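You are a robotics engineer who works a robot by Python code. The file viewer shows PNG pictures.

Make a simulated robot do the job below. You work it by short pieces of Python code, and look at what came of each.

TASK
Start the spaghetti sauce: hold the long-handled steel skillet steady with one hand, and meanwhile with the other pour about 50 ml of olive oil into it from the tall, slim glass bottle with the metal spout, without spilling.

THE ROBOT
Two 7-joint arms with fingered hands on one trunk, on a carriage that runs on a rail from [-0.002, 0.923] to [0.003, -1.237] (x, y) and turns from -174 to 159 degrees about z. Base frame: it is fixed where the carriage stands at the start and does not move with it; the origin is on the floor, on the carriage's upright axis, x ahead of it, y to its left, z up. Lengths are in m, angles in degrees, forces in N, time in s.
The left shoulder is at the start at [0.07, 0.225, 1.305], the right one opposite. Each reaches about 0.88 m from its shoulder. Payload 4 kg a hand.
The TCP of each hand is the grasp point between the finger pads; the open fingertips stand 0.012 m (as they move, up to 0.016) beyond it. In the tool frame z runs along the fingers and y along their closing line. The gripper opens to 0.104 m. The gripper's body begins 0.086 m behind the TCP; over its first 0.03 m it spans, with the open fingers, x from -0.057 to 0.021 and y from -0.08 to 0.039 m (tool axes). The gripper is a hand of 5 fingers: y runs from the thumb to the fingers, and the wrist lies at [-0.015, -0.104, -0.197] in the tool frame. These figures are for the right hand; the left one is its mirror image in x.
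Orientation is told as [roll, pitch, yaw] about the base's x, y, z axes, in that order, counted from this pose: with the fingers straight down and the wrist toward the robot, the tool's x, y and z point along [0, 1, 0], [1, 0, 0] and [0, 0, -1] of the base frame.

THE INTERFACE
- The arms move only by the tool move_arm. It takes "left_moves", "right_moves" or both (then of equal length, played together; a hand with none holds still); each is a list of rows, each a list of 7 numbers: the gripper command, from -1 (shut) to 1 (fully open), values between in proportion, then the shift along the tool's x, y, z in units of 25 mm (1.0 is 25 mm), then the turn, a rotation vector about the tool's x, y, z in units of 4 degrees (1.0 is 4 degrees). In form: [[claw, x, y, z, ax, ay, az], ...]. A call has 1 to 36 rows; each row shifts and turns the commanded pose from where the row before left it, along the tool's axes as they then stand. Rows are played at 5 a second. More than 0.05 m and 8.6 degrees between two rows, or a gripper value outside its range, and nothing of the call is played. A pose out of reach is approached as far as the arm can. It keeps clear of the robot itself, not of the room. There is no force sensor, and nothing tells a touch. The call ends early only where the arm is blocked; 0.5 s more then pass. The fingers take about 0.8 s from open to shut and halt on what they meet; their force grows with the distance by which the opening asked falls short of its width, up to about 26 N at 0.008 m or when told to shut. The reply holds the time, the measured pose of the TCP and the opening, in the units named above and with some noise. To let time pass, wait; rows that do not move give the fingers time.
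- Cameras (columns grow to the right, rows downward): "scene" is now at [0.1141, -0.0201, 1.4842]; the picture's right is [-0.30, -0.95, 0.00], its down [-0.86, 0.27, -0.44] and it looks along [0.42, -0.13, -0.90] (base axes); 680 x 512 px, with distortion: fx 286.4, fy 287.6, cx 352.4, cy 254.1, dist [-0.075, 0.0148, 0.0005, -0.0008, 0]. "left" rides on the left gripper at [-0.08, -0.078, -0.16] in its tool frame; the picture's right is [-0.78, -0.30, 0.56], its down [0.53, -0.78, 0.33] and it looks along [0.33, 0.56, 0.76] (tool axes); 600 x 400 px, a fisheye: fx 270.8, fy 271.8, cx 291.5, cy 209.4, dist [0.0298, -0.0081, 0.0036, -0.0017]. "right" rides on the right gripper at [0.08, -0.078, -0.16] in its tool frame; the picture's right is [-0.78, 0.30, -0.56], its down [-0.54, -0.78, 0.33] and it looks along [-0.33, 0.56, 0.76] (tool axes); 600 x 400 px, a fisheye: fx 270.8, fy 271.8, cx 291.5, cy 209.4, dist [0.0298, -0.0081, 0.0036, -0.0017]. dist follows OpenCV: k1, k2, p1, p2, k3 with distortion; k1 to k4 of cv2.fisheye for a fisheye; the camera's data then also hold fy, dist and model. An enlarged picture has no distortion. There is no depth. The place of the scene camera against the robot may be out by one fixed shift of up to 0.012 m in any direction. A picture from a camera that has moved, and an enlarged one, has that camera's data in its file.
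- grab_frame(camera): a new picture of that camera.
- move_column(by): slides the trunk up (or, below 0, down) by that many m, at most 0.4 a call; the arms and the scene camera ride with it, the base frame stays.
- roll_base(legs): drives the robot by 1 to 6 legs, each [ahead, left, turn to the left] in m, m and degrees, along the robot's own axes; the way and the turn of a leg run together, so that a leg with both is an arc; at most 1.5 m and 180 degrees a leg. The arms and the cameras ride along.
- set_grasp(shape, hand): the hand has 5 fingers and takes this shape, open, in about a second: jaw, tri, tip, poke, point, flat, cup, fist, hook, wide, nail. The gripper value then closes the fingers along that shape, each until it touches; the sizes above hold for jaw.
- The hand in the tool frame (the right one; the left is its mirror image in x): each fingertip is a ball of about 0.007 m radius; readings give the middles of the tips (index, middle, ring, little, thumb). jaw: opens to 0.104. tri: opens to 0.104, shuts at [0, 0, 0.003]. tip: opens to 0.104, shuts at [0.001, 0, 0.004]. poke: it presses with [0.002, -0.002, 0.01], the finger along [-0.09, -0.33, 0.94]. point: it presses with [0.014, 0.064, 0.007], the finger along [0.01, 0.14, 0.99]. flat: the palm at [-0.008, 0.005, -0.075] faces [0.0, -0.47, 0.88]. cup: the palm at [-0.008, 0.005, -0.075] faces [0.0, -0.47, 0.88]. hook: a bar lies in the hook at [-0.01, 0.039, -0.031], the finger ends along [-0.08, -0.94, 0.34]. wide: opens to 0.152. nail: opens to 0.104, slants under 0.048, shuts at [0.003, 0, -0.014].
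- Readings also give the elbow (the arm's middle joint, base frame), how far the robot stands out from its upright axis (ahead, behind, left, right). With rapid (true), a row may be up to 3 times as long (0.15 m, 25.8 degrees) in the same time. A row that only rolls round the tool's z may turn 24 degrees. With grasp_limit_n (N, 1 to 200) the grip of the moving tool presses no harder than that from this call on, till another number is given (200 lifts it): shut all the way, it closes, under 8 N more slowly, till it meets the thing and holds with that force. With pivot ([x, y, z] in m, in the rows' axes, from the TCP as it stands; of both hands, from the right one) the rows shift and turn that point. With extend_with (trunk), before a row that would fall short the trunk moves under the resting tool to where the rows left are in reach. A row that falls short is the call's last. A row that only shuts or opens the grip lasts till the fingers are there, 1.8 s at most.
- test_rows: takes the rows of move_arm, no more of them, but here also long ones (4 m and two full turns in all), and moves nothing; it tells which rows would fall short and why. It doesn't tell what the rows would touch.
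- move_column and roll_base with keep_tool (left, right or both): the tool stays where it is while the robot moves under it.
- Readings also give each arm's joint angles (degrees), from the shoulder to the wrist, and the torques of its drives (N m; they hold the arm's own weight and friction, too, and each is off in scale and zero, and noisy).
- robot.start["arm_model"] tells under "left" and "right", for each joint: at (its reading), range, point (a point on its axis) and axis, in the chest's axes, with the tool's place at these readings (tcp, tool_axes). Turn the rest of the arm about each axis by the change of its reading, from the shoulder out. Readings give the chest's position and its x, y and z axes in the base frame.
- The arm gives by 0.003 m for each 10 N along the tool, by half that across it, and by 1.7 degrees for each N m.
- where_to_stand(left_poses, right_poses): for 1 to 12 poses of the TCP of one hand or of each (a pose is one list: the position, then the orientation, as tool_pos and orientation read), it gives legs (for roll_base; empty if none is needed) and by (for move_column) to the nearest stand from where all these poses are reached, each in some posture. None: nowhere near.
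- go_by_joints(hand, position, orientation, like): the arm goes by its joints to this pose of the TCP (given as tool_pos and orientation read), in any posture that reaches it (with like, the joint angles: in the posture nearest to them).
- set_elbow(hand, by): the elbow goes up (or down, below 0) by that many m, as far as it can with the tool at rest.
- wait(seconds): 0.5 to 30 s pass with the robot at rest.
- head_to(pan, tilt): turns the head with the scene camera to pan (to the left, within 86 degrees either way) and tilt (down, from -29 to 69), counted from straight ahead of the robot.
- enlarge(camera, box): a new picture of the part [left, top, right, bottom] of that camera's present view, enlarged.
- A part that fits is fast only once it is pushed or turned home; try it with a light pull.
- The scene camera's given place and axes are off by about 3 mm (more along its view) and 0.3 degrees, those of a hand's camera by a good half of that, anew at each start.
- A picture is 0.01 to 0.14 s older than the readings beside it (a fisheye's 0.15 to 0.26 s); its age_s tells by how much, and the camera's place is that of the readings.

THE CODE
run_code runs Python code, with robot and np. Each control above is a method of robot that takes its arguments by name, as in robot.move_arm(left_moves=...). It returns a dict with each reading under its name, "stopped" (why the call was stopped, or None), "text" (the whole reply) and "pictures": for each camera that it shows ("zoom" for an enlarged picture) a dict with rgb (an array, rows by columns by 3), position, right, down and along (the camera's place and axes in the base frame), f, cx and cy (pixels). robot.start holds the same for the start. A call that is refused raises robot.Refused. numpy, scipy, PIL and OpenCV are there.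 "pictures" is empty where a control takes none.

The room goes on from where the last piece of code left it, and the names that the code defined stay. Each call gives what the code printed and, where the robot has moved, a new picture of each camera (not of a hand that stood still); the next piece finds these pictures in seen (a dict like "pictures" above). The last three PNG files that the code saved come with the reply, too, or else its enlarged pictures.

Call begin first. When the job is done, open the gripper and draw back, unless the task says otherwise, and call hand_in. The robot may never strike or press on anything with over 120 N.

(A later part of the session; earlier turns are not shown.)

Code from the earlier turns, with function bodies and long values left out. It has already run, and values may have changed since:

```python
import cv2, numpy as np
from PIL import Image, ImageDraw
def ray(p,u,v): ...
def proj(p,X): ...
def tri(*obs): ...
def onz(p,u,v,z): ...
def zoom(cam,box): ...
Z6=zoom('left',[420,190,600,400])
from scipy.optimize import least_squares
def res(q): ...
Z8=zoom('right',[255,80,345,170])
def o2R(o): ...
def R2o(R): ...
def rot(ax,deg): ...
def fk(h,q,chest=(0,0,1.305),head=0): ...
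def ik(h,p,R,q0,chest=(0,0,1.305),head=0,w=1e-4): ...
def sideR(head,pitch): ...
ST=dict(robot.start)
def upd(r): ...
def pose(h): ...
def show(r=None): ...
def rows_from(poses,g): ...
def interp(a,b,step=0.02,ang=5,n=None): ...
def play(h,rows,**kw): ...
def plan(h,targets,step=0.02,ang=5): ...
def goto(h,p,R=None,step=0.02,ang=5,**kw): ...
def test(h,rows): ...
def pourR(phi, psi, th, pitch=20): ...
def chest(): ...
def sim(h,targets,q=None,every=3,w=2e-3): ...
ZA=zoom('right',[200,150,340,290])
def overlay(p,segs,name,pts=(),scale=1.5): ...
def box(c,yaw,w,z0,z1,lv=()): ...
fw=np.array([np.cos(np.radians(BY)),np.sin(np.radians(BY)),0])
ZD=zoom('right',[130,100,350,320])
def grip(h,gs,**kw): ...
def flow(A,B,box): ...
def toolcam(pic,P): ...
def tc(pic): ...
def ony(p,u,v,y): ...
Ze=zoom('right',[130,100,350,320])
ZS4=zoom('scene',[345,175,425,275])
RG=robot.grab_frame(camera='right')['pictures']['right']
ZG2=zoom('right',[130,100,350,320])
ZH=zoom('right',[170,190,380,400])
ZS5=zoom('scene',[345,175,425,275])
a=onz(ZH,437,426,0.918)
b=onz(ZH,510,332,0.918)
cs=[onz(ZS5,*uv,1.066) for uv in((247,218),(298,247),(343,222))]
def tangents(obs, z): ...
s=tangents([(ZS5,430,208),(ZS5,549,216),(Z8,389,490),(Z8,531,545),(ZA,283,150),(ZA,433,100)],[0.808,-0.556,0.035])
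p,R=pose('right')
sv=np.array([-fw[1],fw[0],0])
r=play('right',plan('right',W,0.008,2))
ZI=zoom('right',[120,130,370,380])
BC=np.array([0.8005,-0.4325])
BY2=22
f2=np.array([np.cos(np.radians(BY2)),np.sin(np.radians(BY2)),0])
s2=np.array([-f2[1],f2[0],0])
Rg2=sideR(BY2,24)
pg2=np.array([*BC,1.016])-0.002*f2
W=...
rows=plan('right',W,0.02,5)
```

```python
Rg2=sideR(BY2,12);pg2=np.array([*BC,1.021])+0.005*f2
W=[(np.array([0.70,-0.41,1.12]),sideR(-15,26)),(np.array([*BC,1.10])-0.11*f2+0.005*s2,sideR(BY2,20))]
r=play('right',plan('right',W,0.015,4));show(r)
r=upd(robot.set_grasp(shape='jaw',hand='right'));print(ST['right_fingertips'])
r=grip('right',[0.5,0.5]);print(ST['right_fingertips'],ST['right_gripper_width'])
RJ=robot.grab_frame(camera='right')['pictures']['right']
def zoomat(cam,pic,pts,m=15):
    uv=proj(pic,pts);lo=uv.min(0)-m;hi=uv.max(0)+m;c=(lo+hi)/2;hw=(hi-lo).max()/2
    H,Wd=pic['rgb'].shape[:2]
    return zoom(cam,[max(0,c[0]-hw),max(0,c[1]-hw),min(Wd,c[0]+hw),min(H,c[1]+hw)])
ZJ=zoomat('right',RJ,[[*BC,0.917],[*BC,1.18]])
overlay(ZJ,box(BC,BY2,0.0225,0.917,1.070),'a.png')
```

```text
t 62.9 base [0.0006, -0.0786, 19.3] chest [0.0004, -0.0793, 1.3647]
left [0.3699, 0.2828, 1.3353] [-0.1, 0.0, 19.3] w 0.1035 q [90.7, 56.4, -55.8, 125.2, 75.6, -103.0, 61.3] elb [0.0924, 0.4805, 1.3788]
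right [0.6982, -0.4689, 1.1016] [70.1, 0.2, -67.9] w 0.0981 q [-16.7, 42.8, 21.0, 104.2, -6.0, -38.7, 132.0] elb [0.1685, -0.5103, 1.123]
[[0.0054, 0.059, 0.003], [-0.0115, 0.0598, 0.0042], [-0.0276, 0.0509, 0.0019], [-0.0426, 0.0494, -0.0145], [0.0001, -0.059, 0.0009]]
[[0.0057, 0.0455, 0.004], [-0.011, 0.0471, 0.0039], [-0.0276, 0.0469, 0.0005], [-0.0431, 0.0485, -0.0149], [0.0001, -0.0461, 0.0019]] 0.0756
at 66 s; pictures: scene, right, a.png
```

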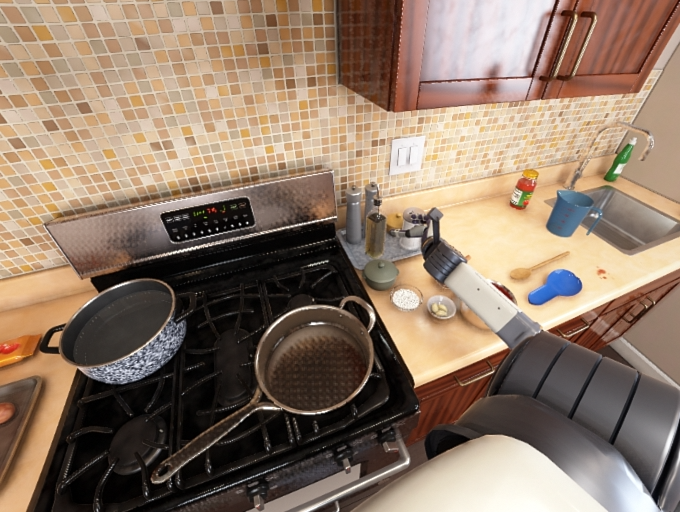

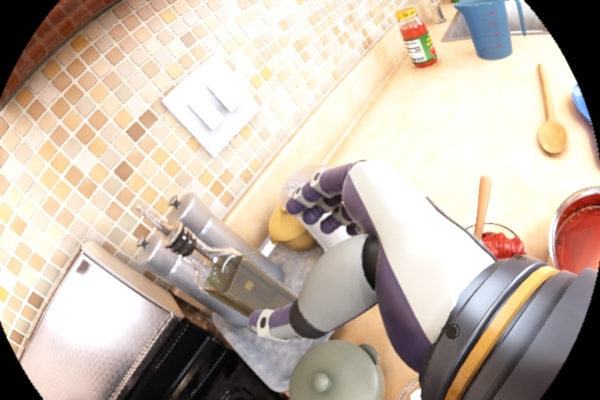

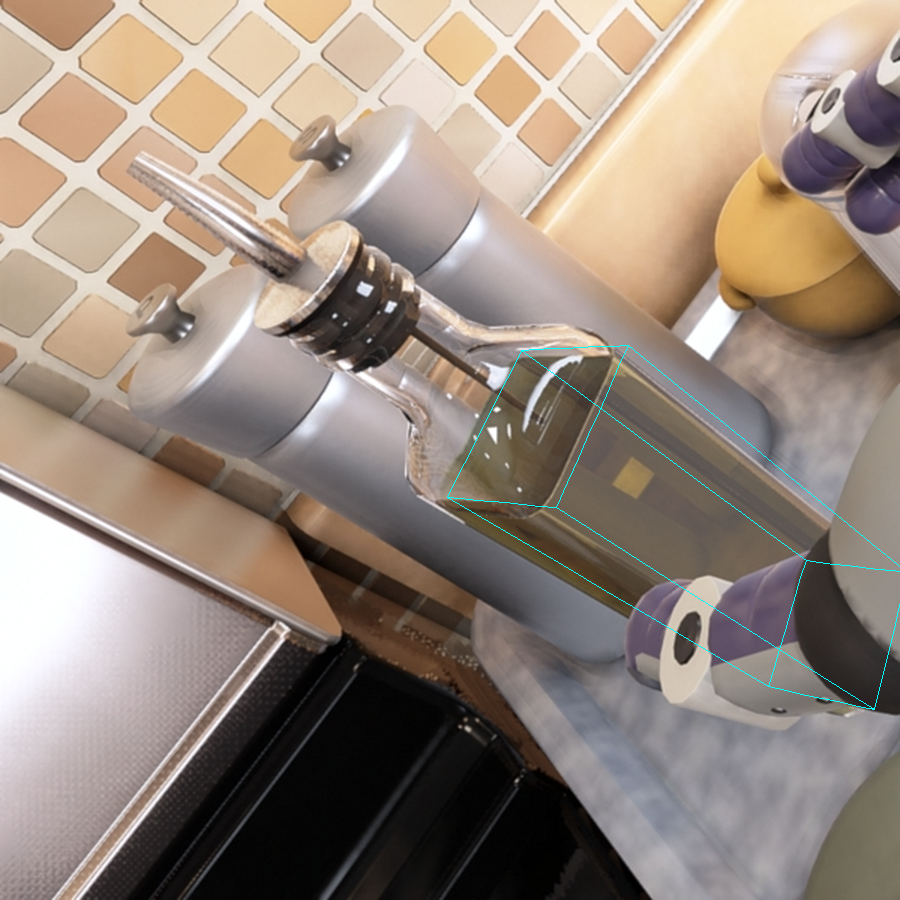

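```python
c,e=tri((ZJ,308/1.5,278/1.5),(ZI,177,224),(ZG2,118,197));print('cap',c,e)
t,e=tri((ZJ,132/1.5,164/1.5),(ZI,63,157),(RG,91,104));print('tip',t,e)
print('oil corner',tri((ZJ,543/1.5,513/1.5),(ZG2,443,375),(ZI,348,294)))
BC=c[:2].copy()
pg2=np.array([*BC,1.021])+0.005*f2
r=play('right',plan('right',[(pg2-0.075*f2+[0,0,0.035]+0.003*s2,Rg2),(pg2-0.045*f2+[0,0,0.01]+0.003*s2,Rg2)],0.01,2));show(r)
RK=robot.grab_frame(camera='right')['pictures']['right']
ZK=zoomat('right',RK,[[*BC,0.917],[*BC,1.18]])
overlay(ZK,box(BC,BY2,0.0225,0.917,1.070),'a.png')
ZS7=zoom('scene',[345,175,455,295]);Image.fromarray(ZS7['rgb']).save('b.png')
```

```text
cap [ 0.7995 -0.4296  1.1424] [0.0006 0.0004 0.0003]
tip [ 0.8035 -0.4286  1.1839] [0.001  0.0006 0.0011]
oil corner (array([ 0.7705, -0.4181,  1.0736]), array([0.0009, 0.0007, 0.0014]))
t 68.2 base [0.0006, -0.0785, 19.3] chest [0.0008, -0.079, 1.3646]
left [0.3703, 0.2831, 1.3352] [-0.1, 0.0, 19.3] w 0.1035 q [90.7, 56.4, -55.8, 125.2, 75.6, -103.0, 61.3] elb [0.0924, 0.4805, 1.3788]
right [0.7629, -0.4414, 1.0278] [77.7, -0.2, -68.1] w 0.0756 q [2.3, 26.5, 17.9, 80.9, -28.2, -18.9, 135.9] elb [0.225, -0.4053, 1.0665]
at 68 s; pictures: scene, right, a.png, b.png
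```

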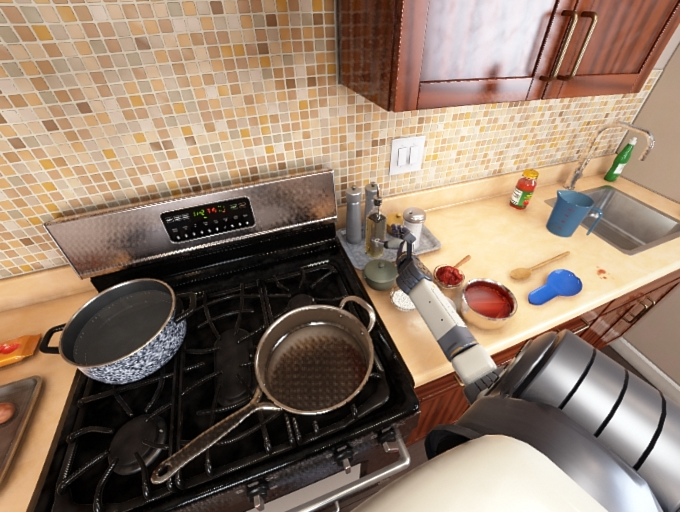

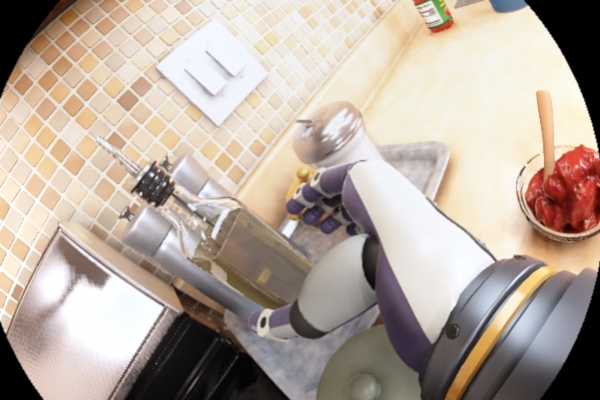

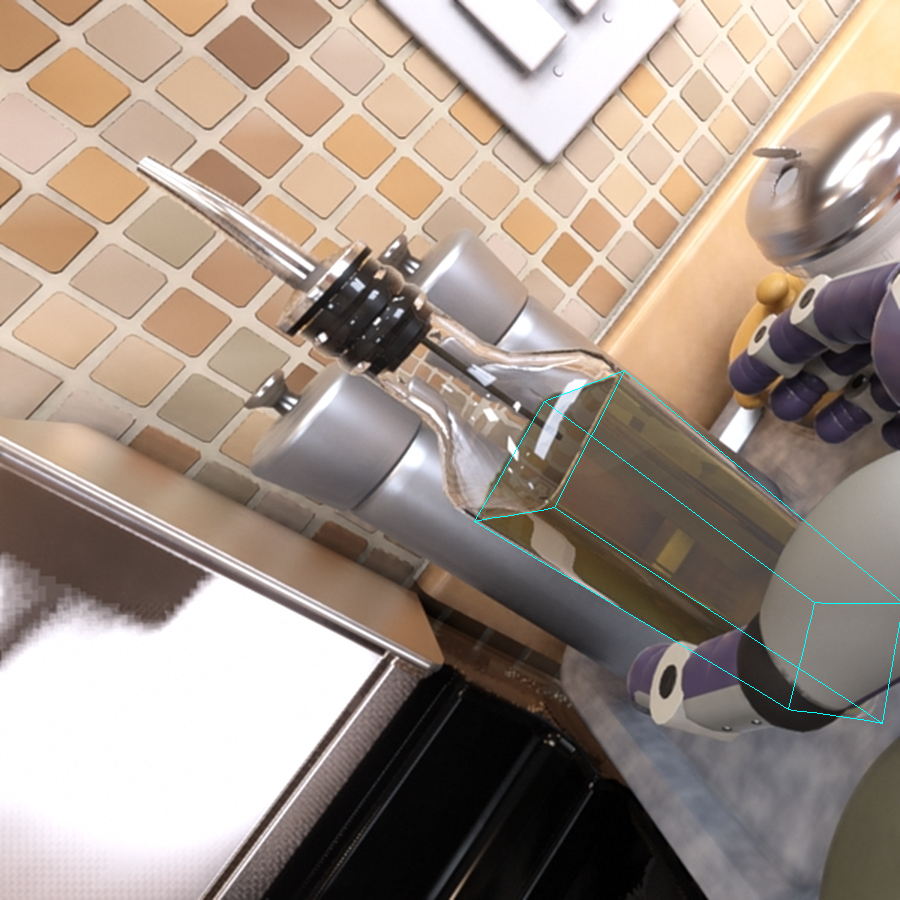

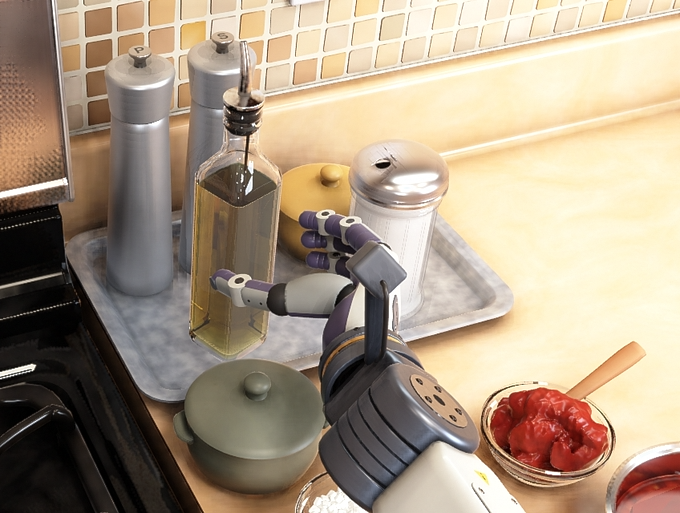

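```python
r=goto('right',pg2+0.001*s2,Rg2,0.007,2);show(r);print(pg2)
RK=robot.grab_frame(camera='right')['pictures']['right']
ZK=zoomat('right',RK,[[*BC,0.96],[*BC,1.18]])
overlay(ZK,box(BC,BY2,0.0225,0.917,1.070),'a.png')
ZS7=zoom('scene',[345,175,455,295]);Image.fromarray(ZS7['rgb']).save('b.png')
```

```text
t 70.1 base [0.0006, -0.0785, 19.3] chest [0.0006, -0.079, 1.3645]
left [0.37, 0.2831, 1.3353] [-0.1, 0.0, 19.3] w 0.1035 q [90.7, 56.4, -55.8, 125.2, 75.6, -103.0, 61.3] elb [0.0924, 0.4805, 1.3788]
right [0.804, -0.4262, 1.0226] [78.2, 0.1, -68.2] w 0.0756 q [11.4, 23.9, 17.3, 71.7, -31.6, -16.0, 134.1] elb [0.2631, -0.3782, 1.0642]
[ 0.8041 -0.4277  1.021 ]
at 70 s; pictures: scene, right, a.png, b.png
```

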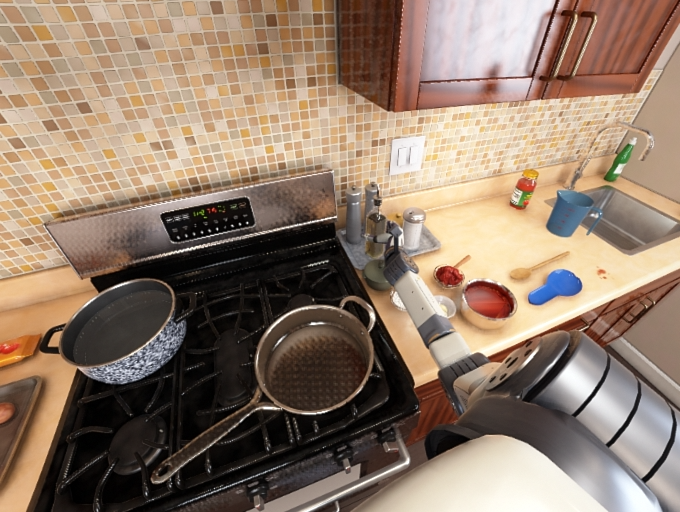

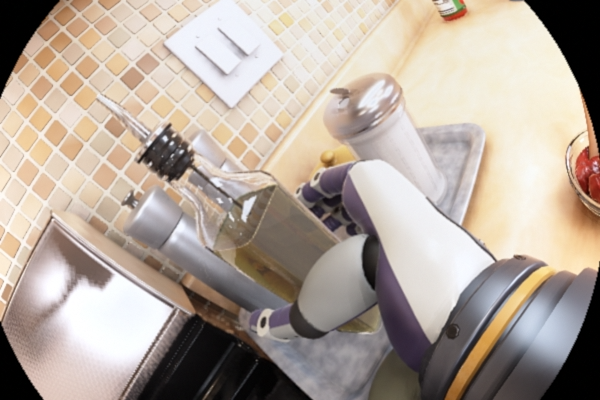

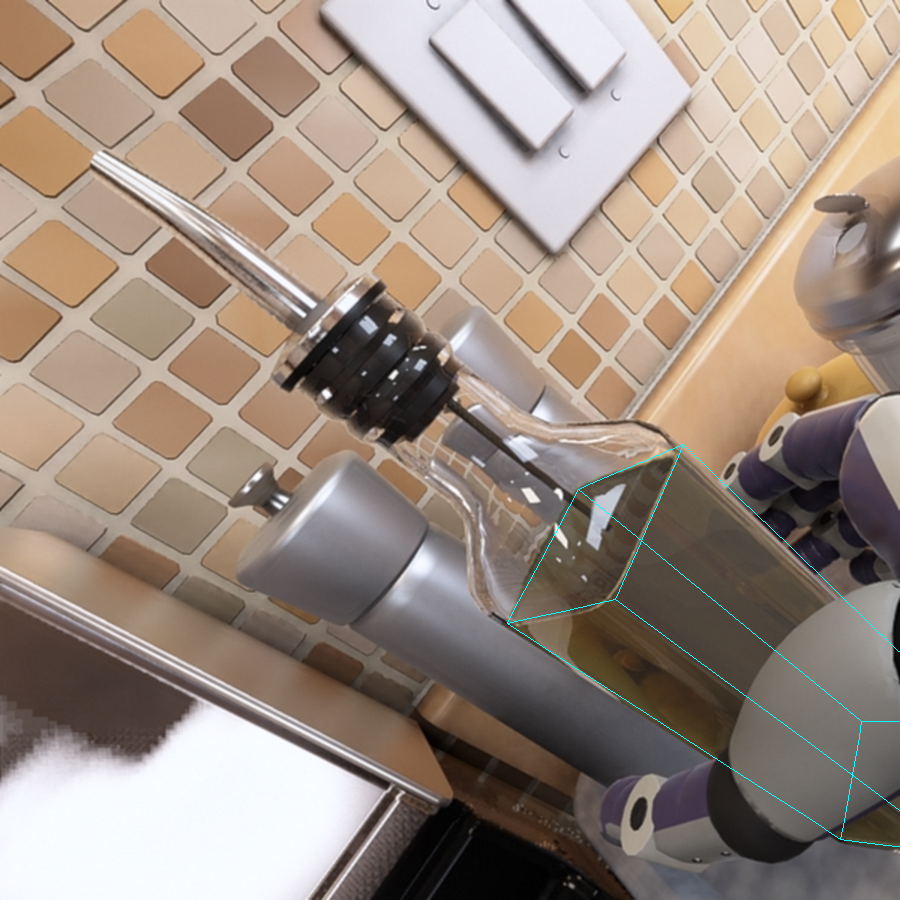

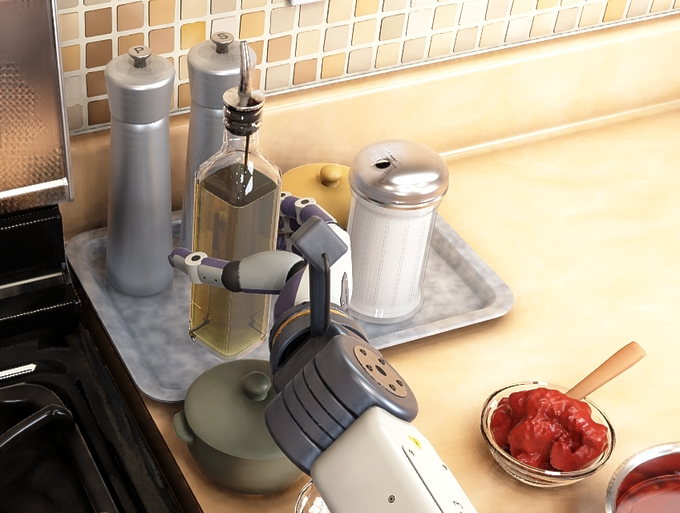

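```python
r=grip('right',[0.2,0.05,-0.1,-0.3,-1,-1,-1,-1]);show(r);print(ST['right_fingertips'],ST['right_joint torques'])
PG2=pose('right');BOX=[80,70,340,330]
G0=zoom('right',BOX)
p,R=PG2
r=goto('right',p+[0,0,0.017],R,0.004,2);show(r);print(ST['right_fingertips'],ST['right_joint torques'])
G1=zoom('right',BOX);print(flow(G0,G1,(170,180,280,290)))
```

```text
t 72.9 base [0.0006, -0.0786, 19.3] chest [0.0006, -0.0792, 1.3646]
left [0.37, 0.2829, 1.3353] [-0.1, 0.0, 19.3] w 0.1035 q [90.7, 56.4, -55.8, 125.2, 75.7, -103.0, 61.3] elb [0.0924, 0.4805, 1.3788]
right [0.8042, -0.4262, 1.0226] [78.1, 0.1, -68.1] w 0.041 q [11.4, 23.8, 17.4, 71.6, -31.8, -15.8, 134.1] elb [0.2631, -0.3782, 1.0642]
[[0.0062, 0.0296, 0.0037], [-0.0111, 0.031, 0.0026], [-0.0285, 0.0316, 0.0006], [-0.043, 0.0298, -0.0123], [0.0001, -0.027, 0.0034]] [10.22, 8.58, 2.18, 7.37, -0.2, 0.8, 0.01]
t 75.0 base [0.0006, -0.0786, 19.3] chest [0.0019, -0.0783, 1.3655]
left [0.3709, 0.2828, 1.3341] [-0.1, 0.0, 19.3] w 0.1035 q [90.6, 56.5, -55.8, 125.3, 75.6, -103.0, 61.3] elb [0.0924, 0.4805, 1.3788]
right [0.8035, -0.4281, 1.0405] [78.0, 0.3, -68.3] w 0.0405 q [10.3, 27.1, 14.4, 74.5, -29.2, -19.4, 136.0] elb [0.2606, -0.3942, 1.0744]
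[[0.0062, 0.0296, 0.0037], [-0.0127, 0.0314, 0.0027], [-0.0285, 0.0316, 0.0006], [-0.043, 0.0298, -0.0123], [0.0001, -0.027, 0.0034]] [12.78, 11.5, 3.8, 9.86, -0.37, 1.37, 0.13]
(4, 0, 0.92)
at 75 s; pictures: scene, right, 124_zoom.png, 126_zoom.png
```

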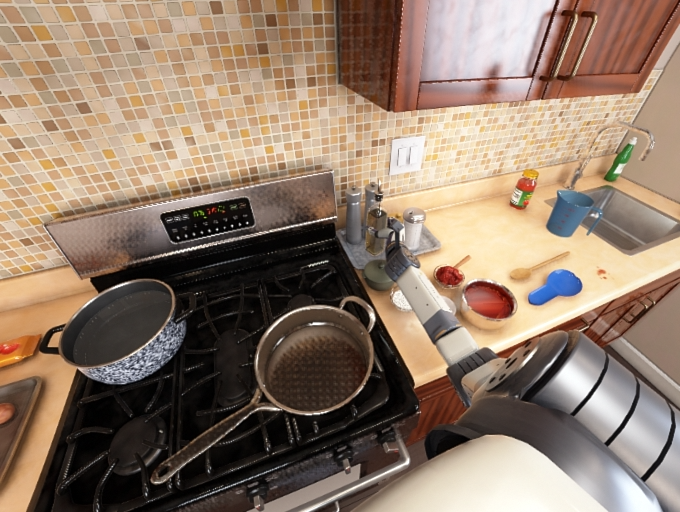

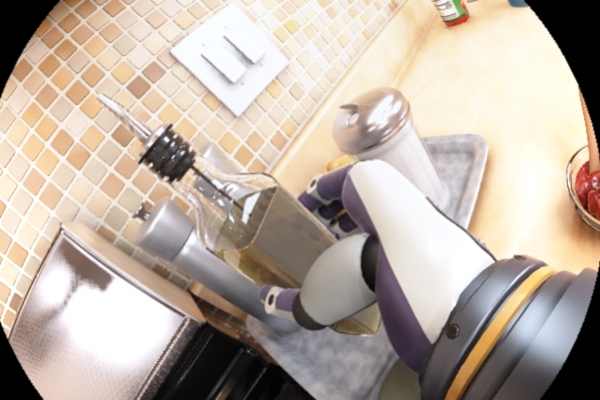

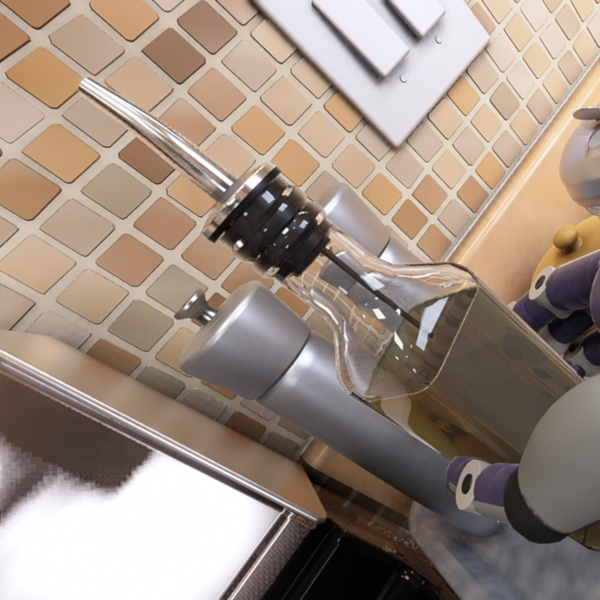

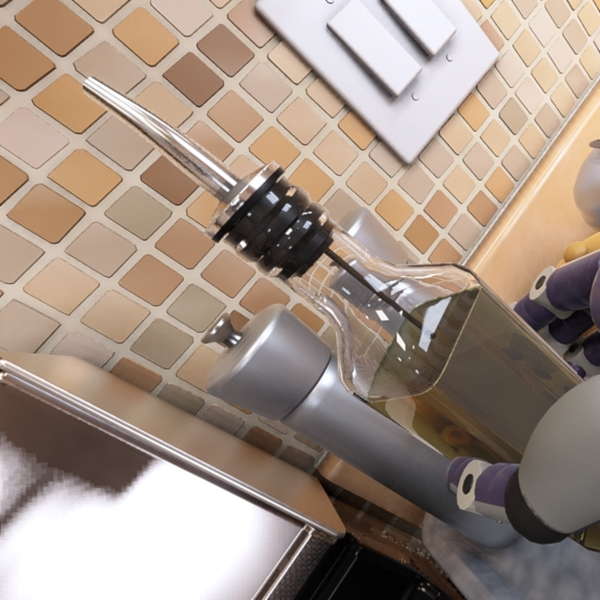

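```python
p,R=PG2
W=[(p+[0,0,0.06],R),(p+[-0.01,0,0.13],R),(np.array([0.66,-0.40,1.18]),R)]
rows=plan('right',W,0.012,3);test('right',rows)
r=play('right',rows);show(r);print(ST['right_fingertips'])
G2=zoom('right',BOX);print(flow(G0,G2,(200,180,280,270)))
```

```text
every row is in reach
right fingertips at the last pose, as now bent (base frame): [[0.676, -0.426, 1.185], [0.672, -0.428, 1.167], [0.666, -0.431, 1.152], [0.652, -0.435, 1.14], [0.652, -0.374, 1.179]]
t 79.9 base [0.0006, -0.0785, 19.3] chest [0.0017, -0.0782, 1.3652]
left [0.3706, 0.2829, 1.334] [-0.1, 0.0, 19.3] w 0.1035 q [90.6, 56.5, -55.8, 125.3, 75.6, -103.0, 61.3] elb [0.0924, 0.4805, 1.3788]
right [0.6613, -0.3989, 1.1797] [78.0, -0.3, -67.8] w 0.0405 q [-15.6, 35.2, 22.1, 122.2, -11.4, -48.8, 131.0] elb [0.1565, -0.4775, 1.0938]
[[0.0062, 0.0296, 0.0037], [-0.0127, 0.0314, 0.0027], [-0.0285, 0.0316, 0.0006], [-0.043, 0.0298, -0.0123], [0.0001, -0.027, 0.0034]]
(5, 0, 0.87)
at 80 s; pictures: scene, right, 130_zoom.png
```

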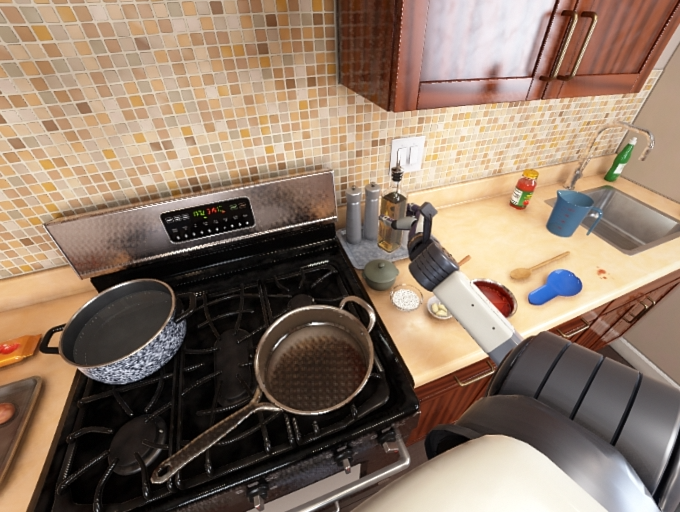

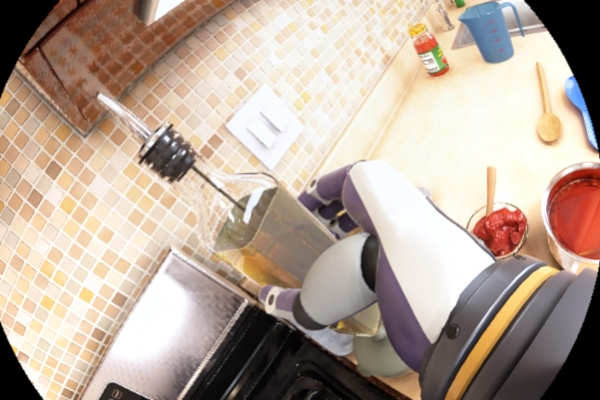

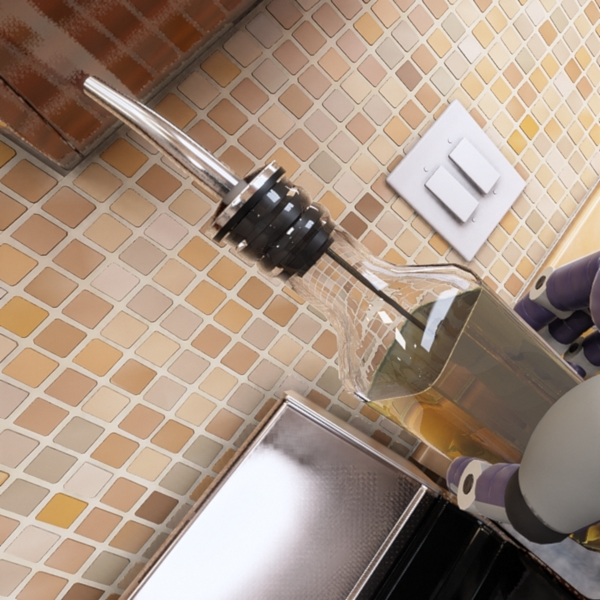

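```python
r=upd(robot.roll_base(legs=[[0,0,-19.3],[0,0.10,0]]));show(r)
r=upd(robot.head_to(pan=-15,tilt=50))
G2=zoom('right',BOX);print(flow(G0,G2,(200,180,280,270)))
```

```text
t 82.7 base [0.0016, 0.0198, 0.1] chest [0.0012, 0.0168, 1.3644]
left [0.4694, 0.2376, 1.335] [0.0, 0.0, 0.2] w 0.1035 q [90.6, 56.5, -55.8, 125.3, 75.6, -103.0, 61.3] elb [0.2681, 0.5191, 1.3792]
right [0.5187, -0.5003, 1.18] [78.0, 0.0, -87.0] w 0.04 q [-15.5, 35.2, 22.1, 122.3, -11.1, -49.1, 130.9] elb [0.0145, -0.4087, 1.0937]
(8, -3, 0.83)
at 84 s; pictures: scene, right, left, 134_zoom.png
```

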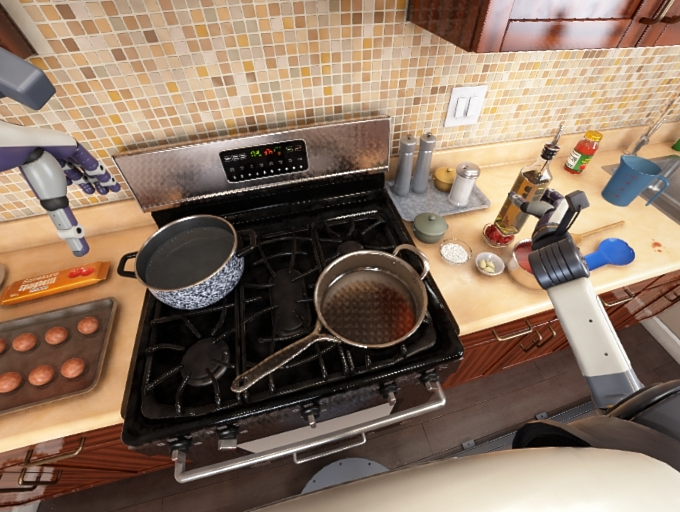

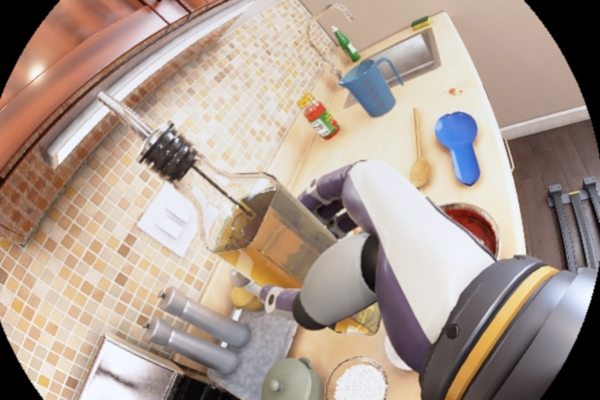

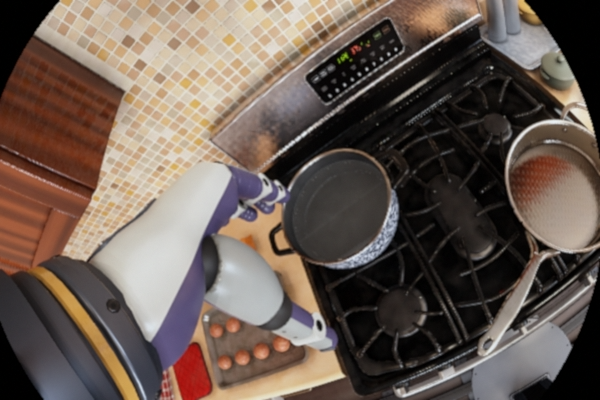

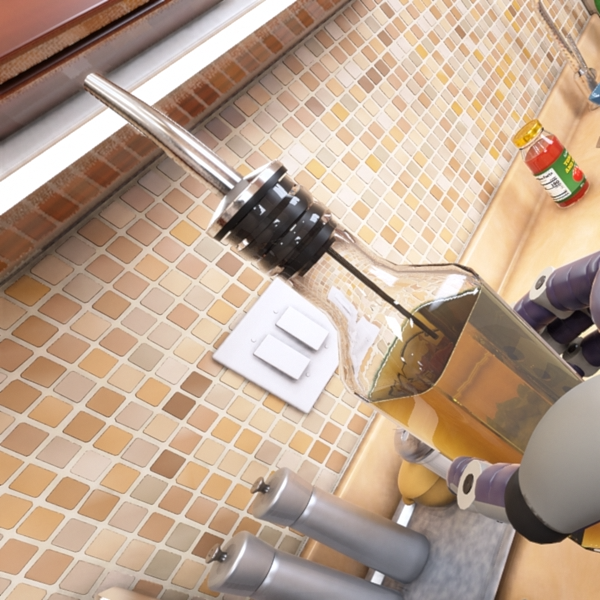

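```python
L0=zoom('left',[460,220,590,370]);SH=zoom('scene',[220,290,360,410])
HY=26.6;RL=o2R([0,0,HY]);H0=np.array([0.355,0.075,1.03])
rows=plan('left',[(H0+[0.02,0.03,0.17],RL),(H0+[0,0,0.09],RL),(H0,RL)],0.025,5);test('left',rows)
sim('left',[(H0+[0.02,0.03,0.17],RL),(H0,RL)])
```

```text
every row is in reach
left fingertips at the last pose, as now bent (base frame): [[0.408, 0.097, 1.028], [0.402, 0.112, 1.027], [0.395, 0.128, 1.031], [0.386, 0.14, 1.05], [0.301, 0.05, 1.029]]
0 [0.47 0.24 1.33] [  90.   57.  -56.  125.   76. -103.   61.] 0.0 elb [0.27 0.52 1.38] wr [0.36 0.25 1.53]
3 [0.43 0.19 1.28] [  89.   48.  -62.  135.   70. -111.   86.] 0.001 elb [0.31 0.49 1.37] wr [0.33 0.19 1.48]
6 [0.4  0.14 1.23] [  98.   37.  -82.  139.   71. -112.  116.] 0.001 elb [0.35 0.43 1.41] wr [0.3  0.12 1.43]
9 [0.37 0.1  1.17] [  98.   24.  -96.  139.   69. -111.  138.] 0.0 elb [0.38 0.36 1.41] wr [0.27 0.07 1.37]
12 [0.36 0.08 1.09] [  89.   19. -108.  136.   55. -109.  144.] 0.0 elb [0.4  0.33 1.35] wr [0.26 0.05 1.28]
14 [0.36 0.08 1.03] [  83.   15. -115.  132.   47. -107.  147.] 0.0 elb [0.4  0.31 1.31] wr [0.25 0.04 1.23]
at 84 s; pictures: scene, 136_zoom.png, 137_zoom.png
```

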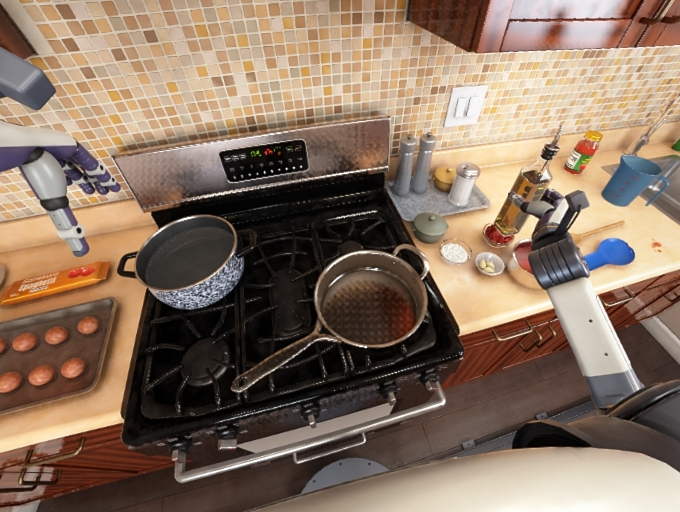

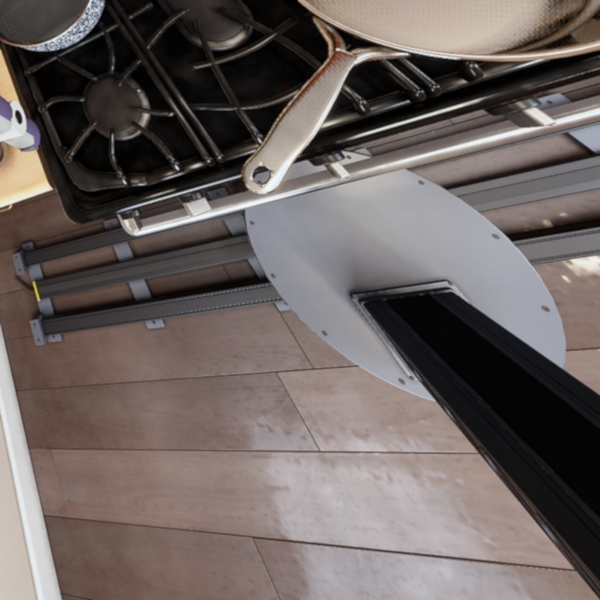

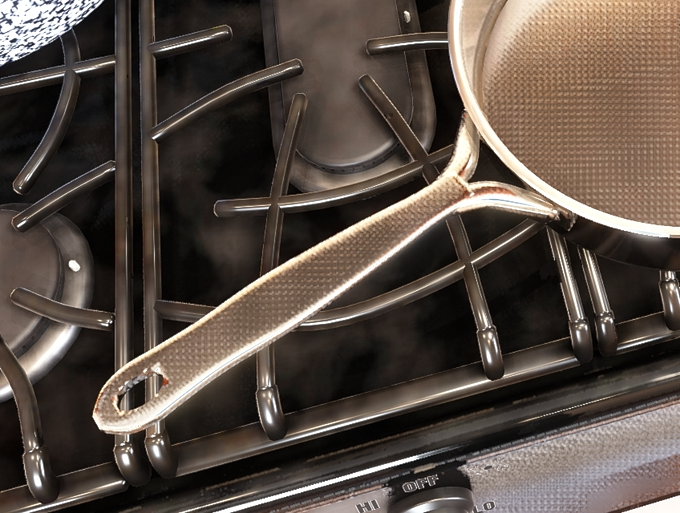

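```python
r=play('left',plan('left',[(H0+[0.02,0.03,0.17],RL)],0.025,5));show(r)
LA=robot.grab_frame(camera='left')['pictures']['left']
HP=[[0.3906,0.0042,1.011],[0.31,0.16,1.05]]
LZ1=zoomat('left',LA,HP,20)
r=play('left',plan('left',[(H0+[0,0,0.08],RL)],0.02,5));show(r)
LB=robot.grab_frame(camera='left')['pictures']['left']
LZ2=zoomat('left',LB,HP,20)
```

```text
t 86.5 base [0.0016, 0.02, 0.1] chest [0.0007, 0.019, 1.3618]
left [0.3749, 0.1057, 1.2015] [0.1, -0.4, 26.7] w 0.1035 q [111.2, 24.5, -99.4, 138.8, 77.8, -103.6, 137.6] elb [0.3669, 0.3711, 1.4718]
right [0.5174, -0.4983, 1.1809] [78.1, -0.1, -87.0] w 0.04 q [-15.3, 35.4, 22.3, 122.5, -10.8, -49.4, 130.7] elb [0.0154, -0.4134, 1.0942]
t 88.0 base [0.0016, 0.0199, 0.1] chest [0.0012, 0.0193, 1.3647]
left [0.3543, 0.0736, 1.1095] [0.1, 0.3, 26.6] w 0.1035 q [103.0, 12.0, -112.4, 136.6, 66.7, -99.6, 151.7] elb [0.3974, 0.3015, 1.4319]
right [0.5196, -0.4988, 1.1804] [78.0, -0.1, -87.0] w 0.0394 q [-15.4, 35.1, 22.2, 122.3, -11.1, -49.0, 130.8] elb [0.0181, -0.4065, 1.0975]
at 88 s; pictures: scene, left, 142_zoom.png, 145_zoom.png
```

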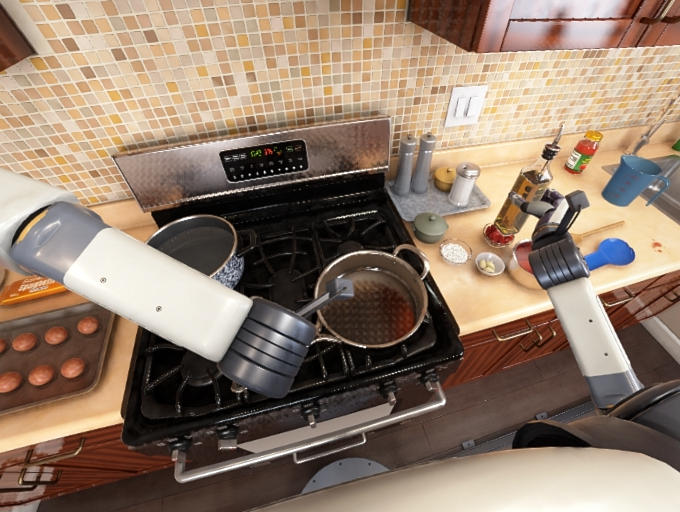

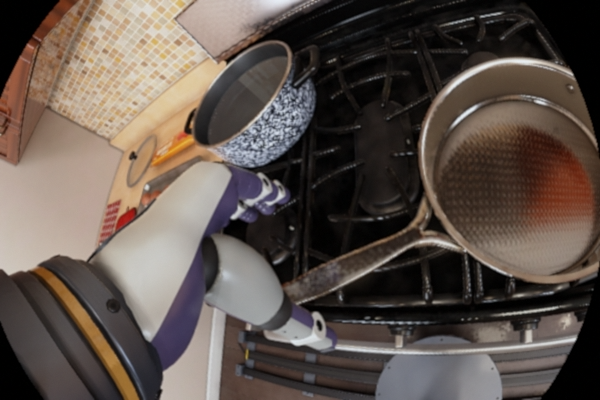

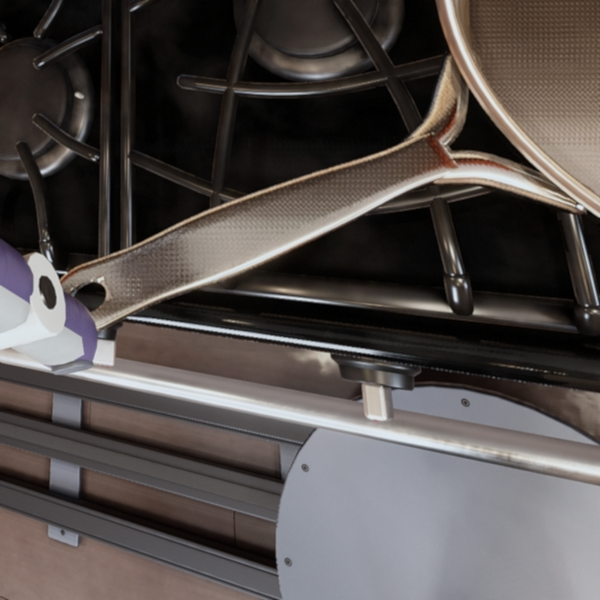

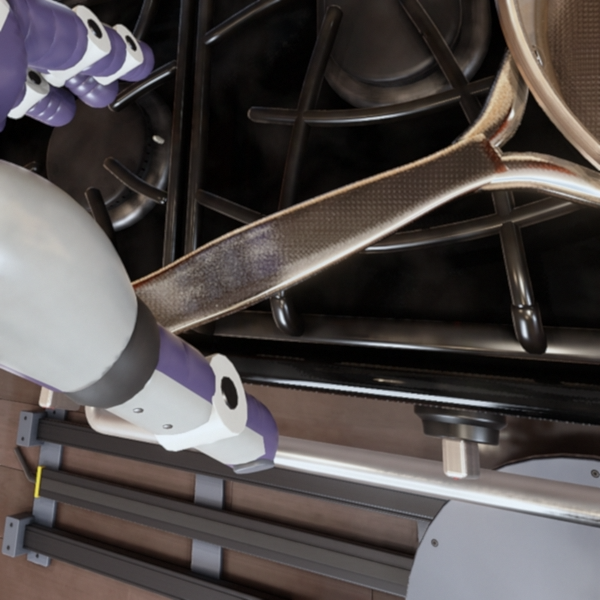

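```python
F,e=tri((LZ1,440,148),(LZ2,493,152),(Z6,274,313),(L0,343,52));print('fork',F,e)
Hh,e=tri((LZ1,86,295),(Z6,173,470),(L0,262,175));print('hole',Hh,e)
Hs=tri((SH,140,393),(Z6,173,470),(L0,262,175));print(Hs)
u=(Hh-F);u[2]=0;u/=np.linalg.norm(u);n=np.array([u[1],-u[0],0]);print('dir',np.degrees(np.arctan2(n[1],n[0])))
def onplane(p,a,b,X0,n):
    o,d=ray(p,a,b);return o+d*((X0-o)@n)/(d@n)
for nm,p,pts in(('SH',SH,[(460,187),(400,218),(330,260),(260,304),(200,348),(140,393)]),('Z6',Z6,[(272,316),(252,350),(228,390),(200,432),(173,470)]),('L0',L0,[(343,55),(318,90),(290,130),(262,175)])):
    print(nm,[(round(float((onplane(p,a,b,F,n)-F)@u),3),round(float(onplane(p,a,b,F,n)[2]),4)) for a,b in pts])
for (a,b) in(((400,168),(412,216)),((300,205),(318,270)),((220,238),(240,305))):
    A=onz(LZ2,*a,1.03);B=onz(LZ2,*b,1.03);print((A-F)@u,(A-F)@n,(B-F)@u,(B-F)@n)
```

```text
fork [0.3944 0.0005 1.0149] [0.0011 0.0011 0.0008 0.0017]
hole [0.3223 0.1426 1.0525] [0.0012 0.0007 0.0005]
(array([0.3195, 0.1445, 1.046 ]), array([0.0028, 0.0007, 0.0033]))
dir 26.906915320958472
SH [(0.003, 1.0002), (0.037, 1.0162), (0.074, 1.028), (0.109, 1.0371), (0.138, 1.0392), (0.166, 1.0404)]
Z6 [(0.004, 1.0168), (0.038, 1.0283), (0.076, 1.0402), (0.119, 1.0475), (0.159, 1.0513)]
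L0 [(0.002, 1.0145), (0.05, 1.0208), (0.103, 1.0301), (0.159, 1.0525)]
0.028603407099341692 0.005425892241768932 0.03359587669373784 -0.011771449581266413
0.06837518060400055 0.011961796880034485 0.0730328283212835 -0.013204036321466843
0.10502180971244555 0.01661688195159696 0.10758168921699413 -0.011202043001337909
at 88 s; pictures: none, as the robot has not moved
```

```python
RL=o2R([0,0,26.9]);HG=F+0.08*u;HG[2]=1.034
r=grip('left',[0.3,0.3])
r=goto('left',HG+[0,0,0.02],RL,0.012,3)
r=goto('left',HG,RL,0.007,3);show(r)
r=grip('left',[0.1,-0.1,-0.2]);print(ST['left_fingertips'],ST['left_joint torques'])
LC=robot.grab_frame(camera='left')['pictures']['left']
LZ3=zoom('left',[220,150,420,350])
overlay(LZ3,[(F+0.04*u+[0,0,0.013]+k*n,F+0.12*u+[0,0,0.032]+k*n) for k in(-0.013,0,0.013)],'a.png',pts=[pose('left')[0]+pose('left')[1]@np.array(t) for t in ST['left_fingertips']])
```

```text
t 92.8 base [0.0016, 0.02, 0.1] chest [0.0005, 0.0196, 1.3657]
left [0.3574, 0.0712, 1.032] [-0.1, 0.1, 27.1] w 0.0683 q [91.6, 9.9, -120.6, 131.0, 53.3, -99.5, 153.8] elb [0.4068, 0.2896, 1.3657]
right [0.5193, -0.4986, 1.1806] [78.0, -0.1, -87.0] w 0.0394 q [-15.4, 35.1, 22.2, 122.3, -11.1, -49.0, 130.8] elb [0.0158, -0.403, 1.094]
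[[-0.0055, 0.028, 0.0048], [0.0118, 0.0278, 0.0039], [0.0268, 0.0289, -0.0003], [0.0418, 0.0296, -0.0124], [0.0004, -0.0274, 0.0039]] [13.51, -0.15, 4.66, 1.49, -0.44, -0.7, 0.06]
at 94 s; pictures: scene, left, a.png
```

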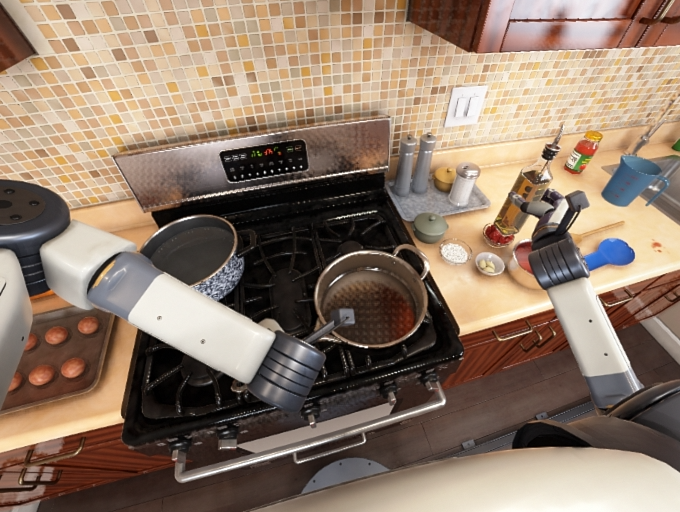

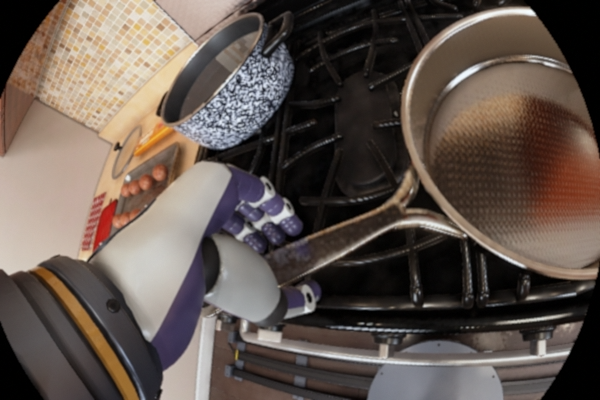

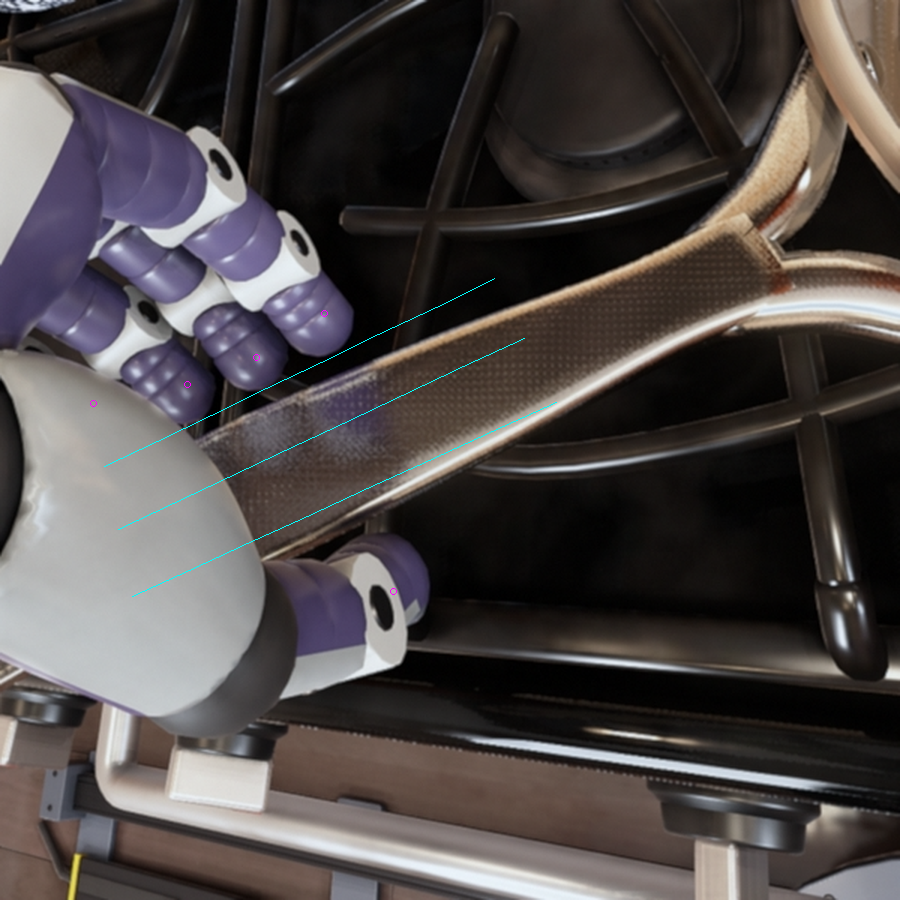

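```python
def edge_at(p,pts,u0):
    out=[]
    for z in(1.03,1.04):
        P=np.array([onz(p,a,b,z)-F for a,b in pts]);U=P@u;N=P@n
        out.append(np.polyval(np.polyfit(U,N,1),u0))
    return np.round(np.array(out)*1000,1)
E={'LZ3':(LZ3,np.array([(300,392),(400,353),(500,313)])/1.5,np.array([(330,530),(400,497),(500,444)])/1.5),
'LZ2':(LZ2,[(220,238),(300,205),(400,168)],[(240,305),(318,270),(412,216)]),
'LZ1':(LZ1,[(200,213),(280,186),(350,162)],[(220,283),(300,245),(370,208)]),
'Z6':(Z6,[(192,402),(212,370),(240,333)],[(215,447),(237,417),(260,375)]),
'L0':(L0,[(268,135),(285,108),(310,78)],[(298,158),(318,130),(338,95)])}
for k,(p,a,b) in E.items(): print(k,'finger edge',edge_at(p,a,0.08),'thumb edge',edge_at(p,b,0.08))
print('tcp n',(pose('left')[0]-F)@n,(pose('left')[0]-F)@u)
```

```text
LZ3 finger edge [12.8  8.1] thumb edge [-14.2 -17.9]
LZ2 finger edge [13.2  9.8] thumb edge [-12.  -14.8]
LZ1 finger edge [12.1 10.5] thumb edge [-14.  -15.2]
Z6 finger edge [11.1 13.2] thumb edge [-13.8 -11.2]
L0 finger edge [11.5 12.7] thumb edge [-14.  -12.1]
tcp n -0.0008635903277660157 0.07965201436053056
at 94 s; pictures: none, as the robot has not moved
```

```python
SK0=zoom('scene',[300,230,440,360])
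r=play('left',[[-0.2,0,0,0.08,0,0,0]])
r=grip('left',[-0.3,-0.4,-0.5,-0.6,-0.7,-1,-1,-1]);show(r);print(ST['left_fingertips'],ST['left_joint torques'])
SK1=zoom('scene',[300,230,440,360]);print(flow(SK0,SK1,(420,60,600,260)))
LZ4=zoom('left',[220,150,420,350])
```

```text
t 98.2 base [0.0016, 0.0199, 0.1] chest [0.0013, 0.0189, 1.3654]
left [0.3571, 0.0706, 1.0303] [0.0, 0.3, 26.9] w 0.0123 q [91.3, 9.9, -120.9, 130.9, 52.8, -99.3, 153.8] elb [0.4078, 0.2879, 1.3638]
right [0.5199, -0.4992, 1.1799] [78.0, 0.0, -87.0] w 0.0394 q [-15.4, 35.1, 22.2, 122.3, -11.1, -49.0, 130.8] elb [0.0158, -0.403, 1.094]
[[-0.0044, 0.0104, 0.0018], [0.0108, 0.0065, -0.0001], [0.0266, 0.009, 0.0004], [0.0433, 0.0173, -0.0125], [-0.0005, -0.0007, -0.0016]] [15.26, 0.99, 6.38, 2.05, -0.22, -1.52, 0.12]
(2, 1, 0.93)
at 98 s; pictures: scene, left, 154_zoom.png, 157_zoom.png, 158_zoom.png
```

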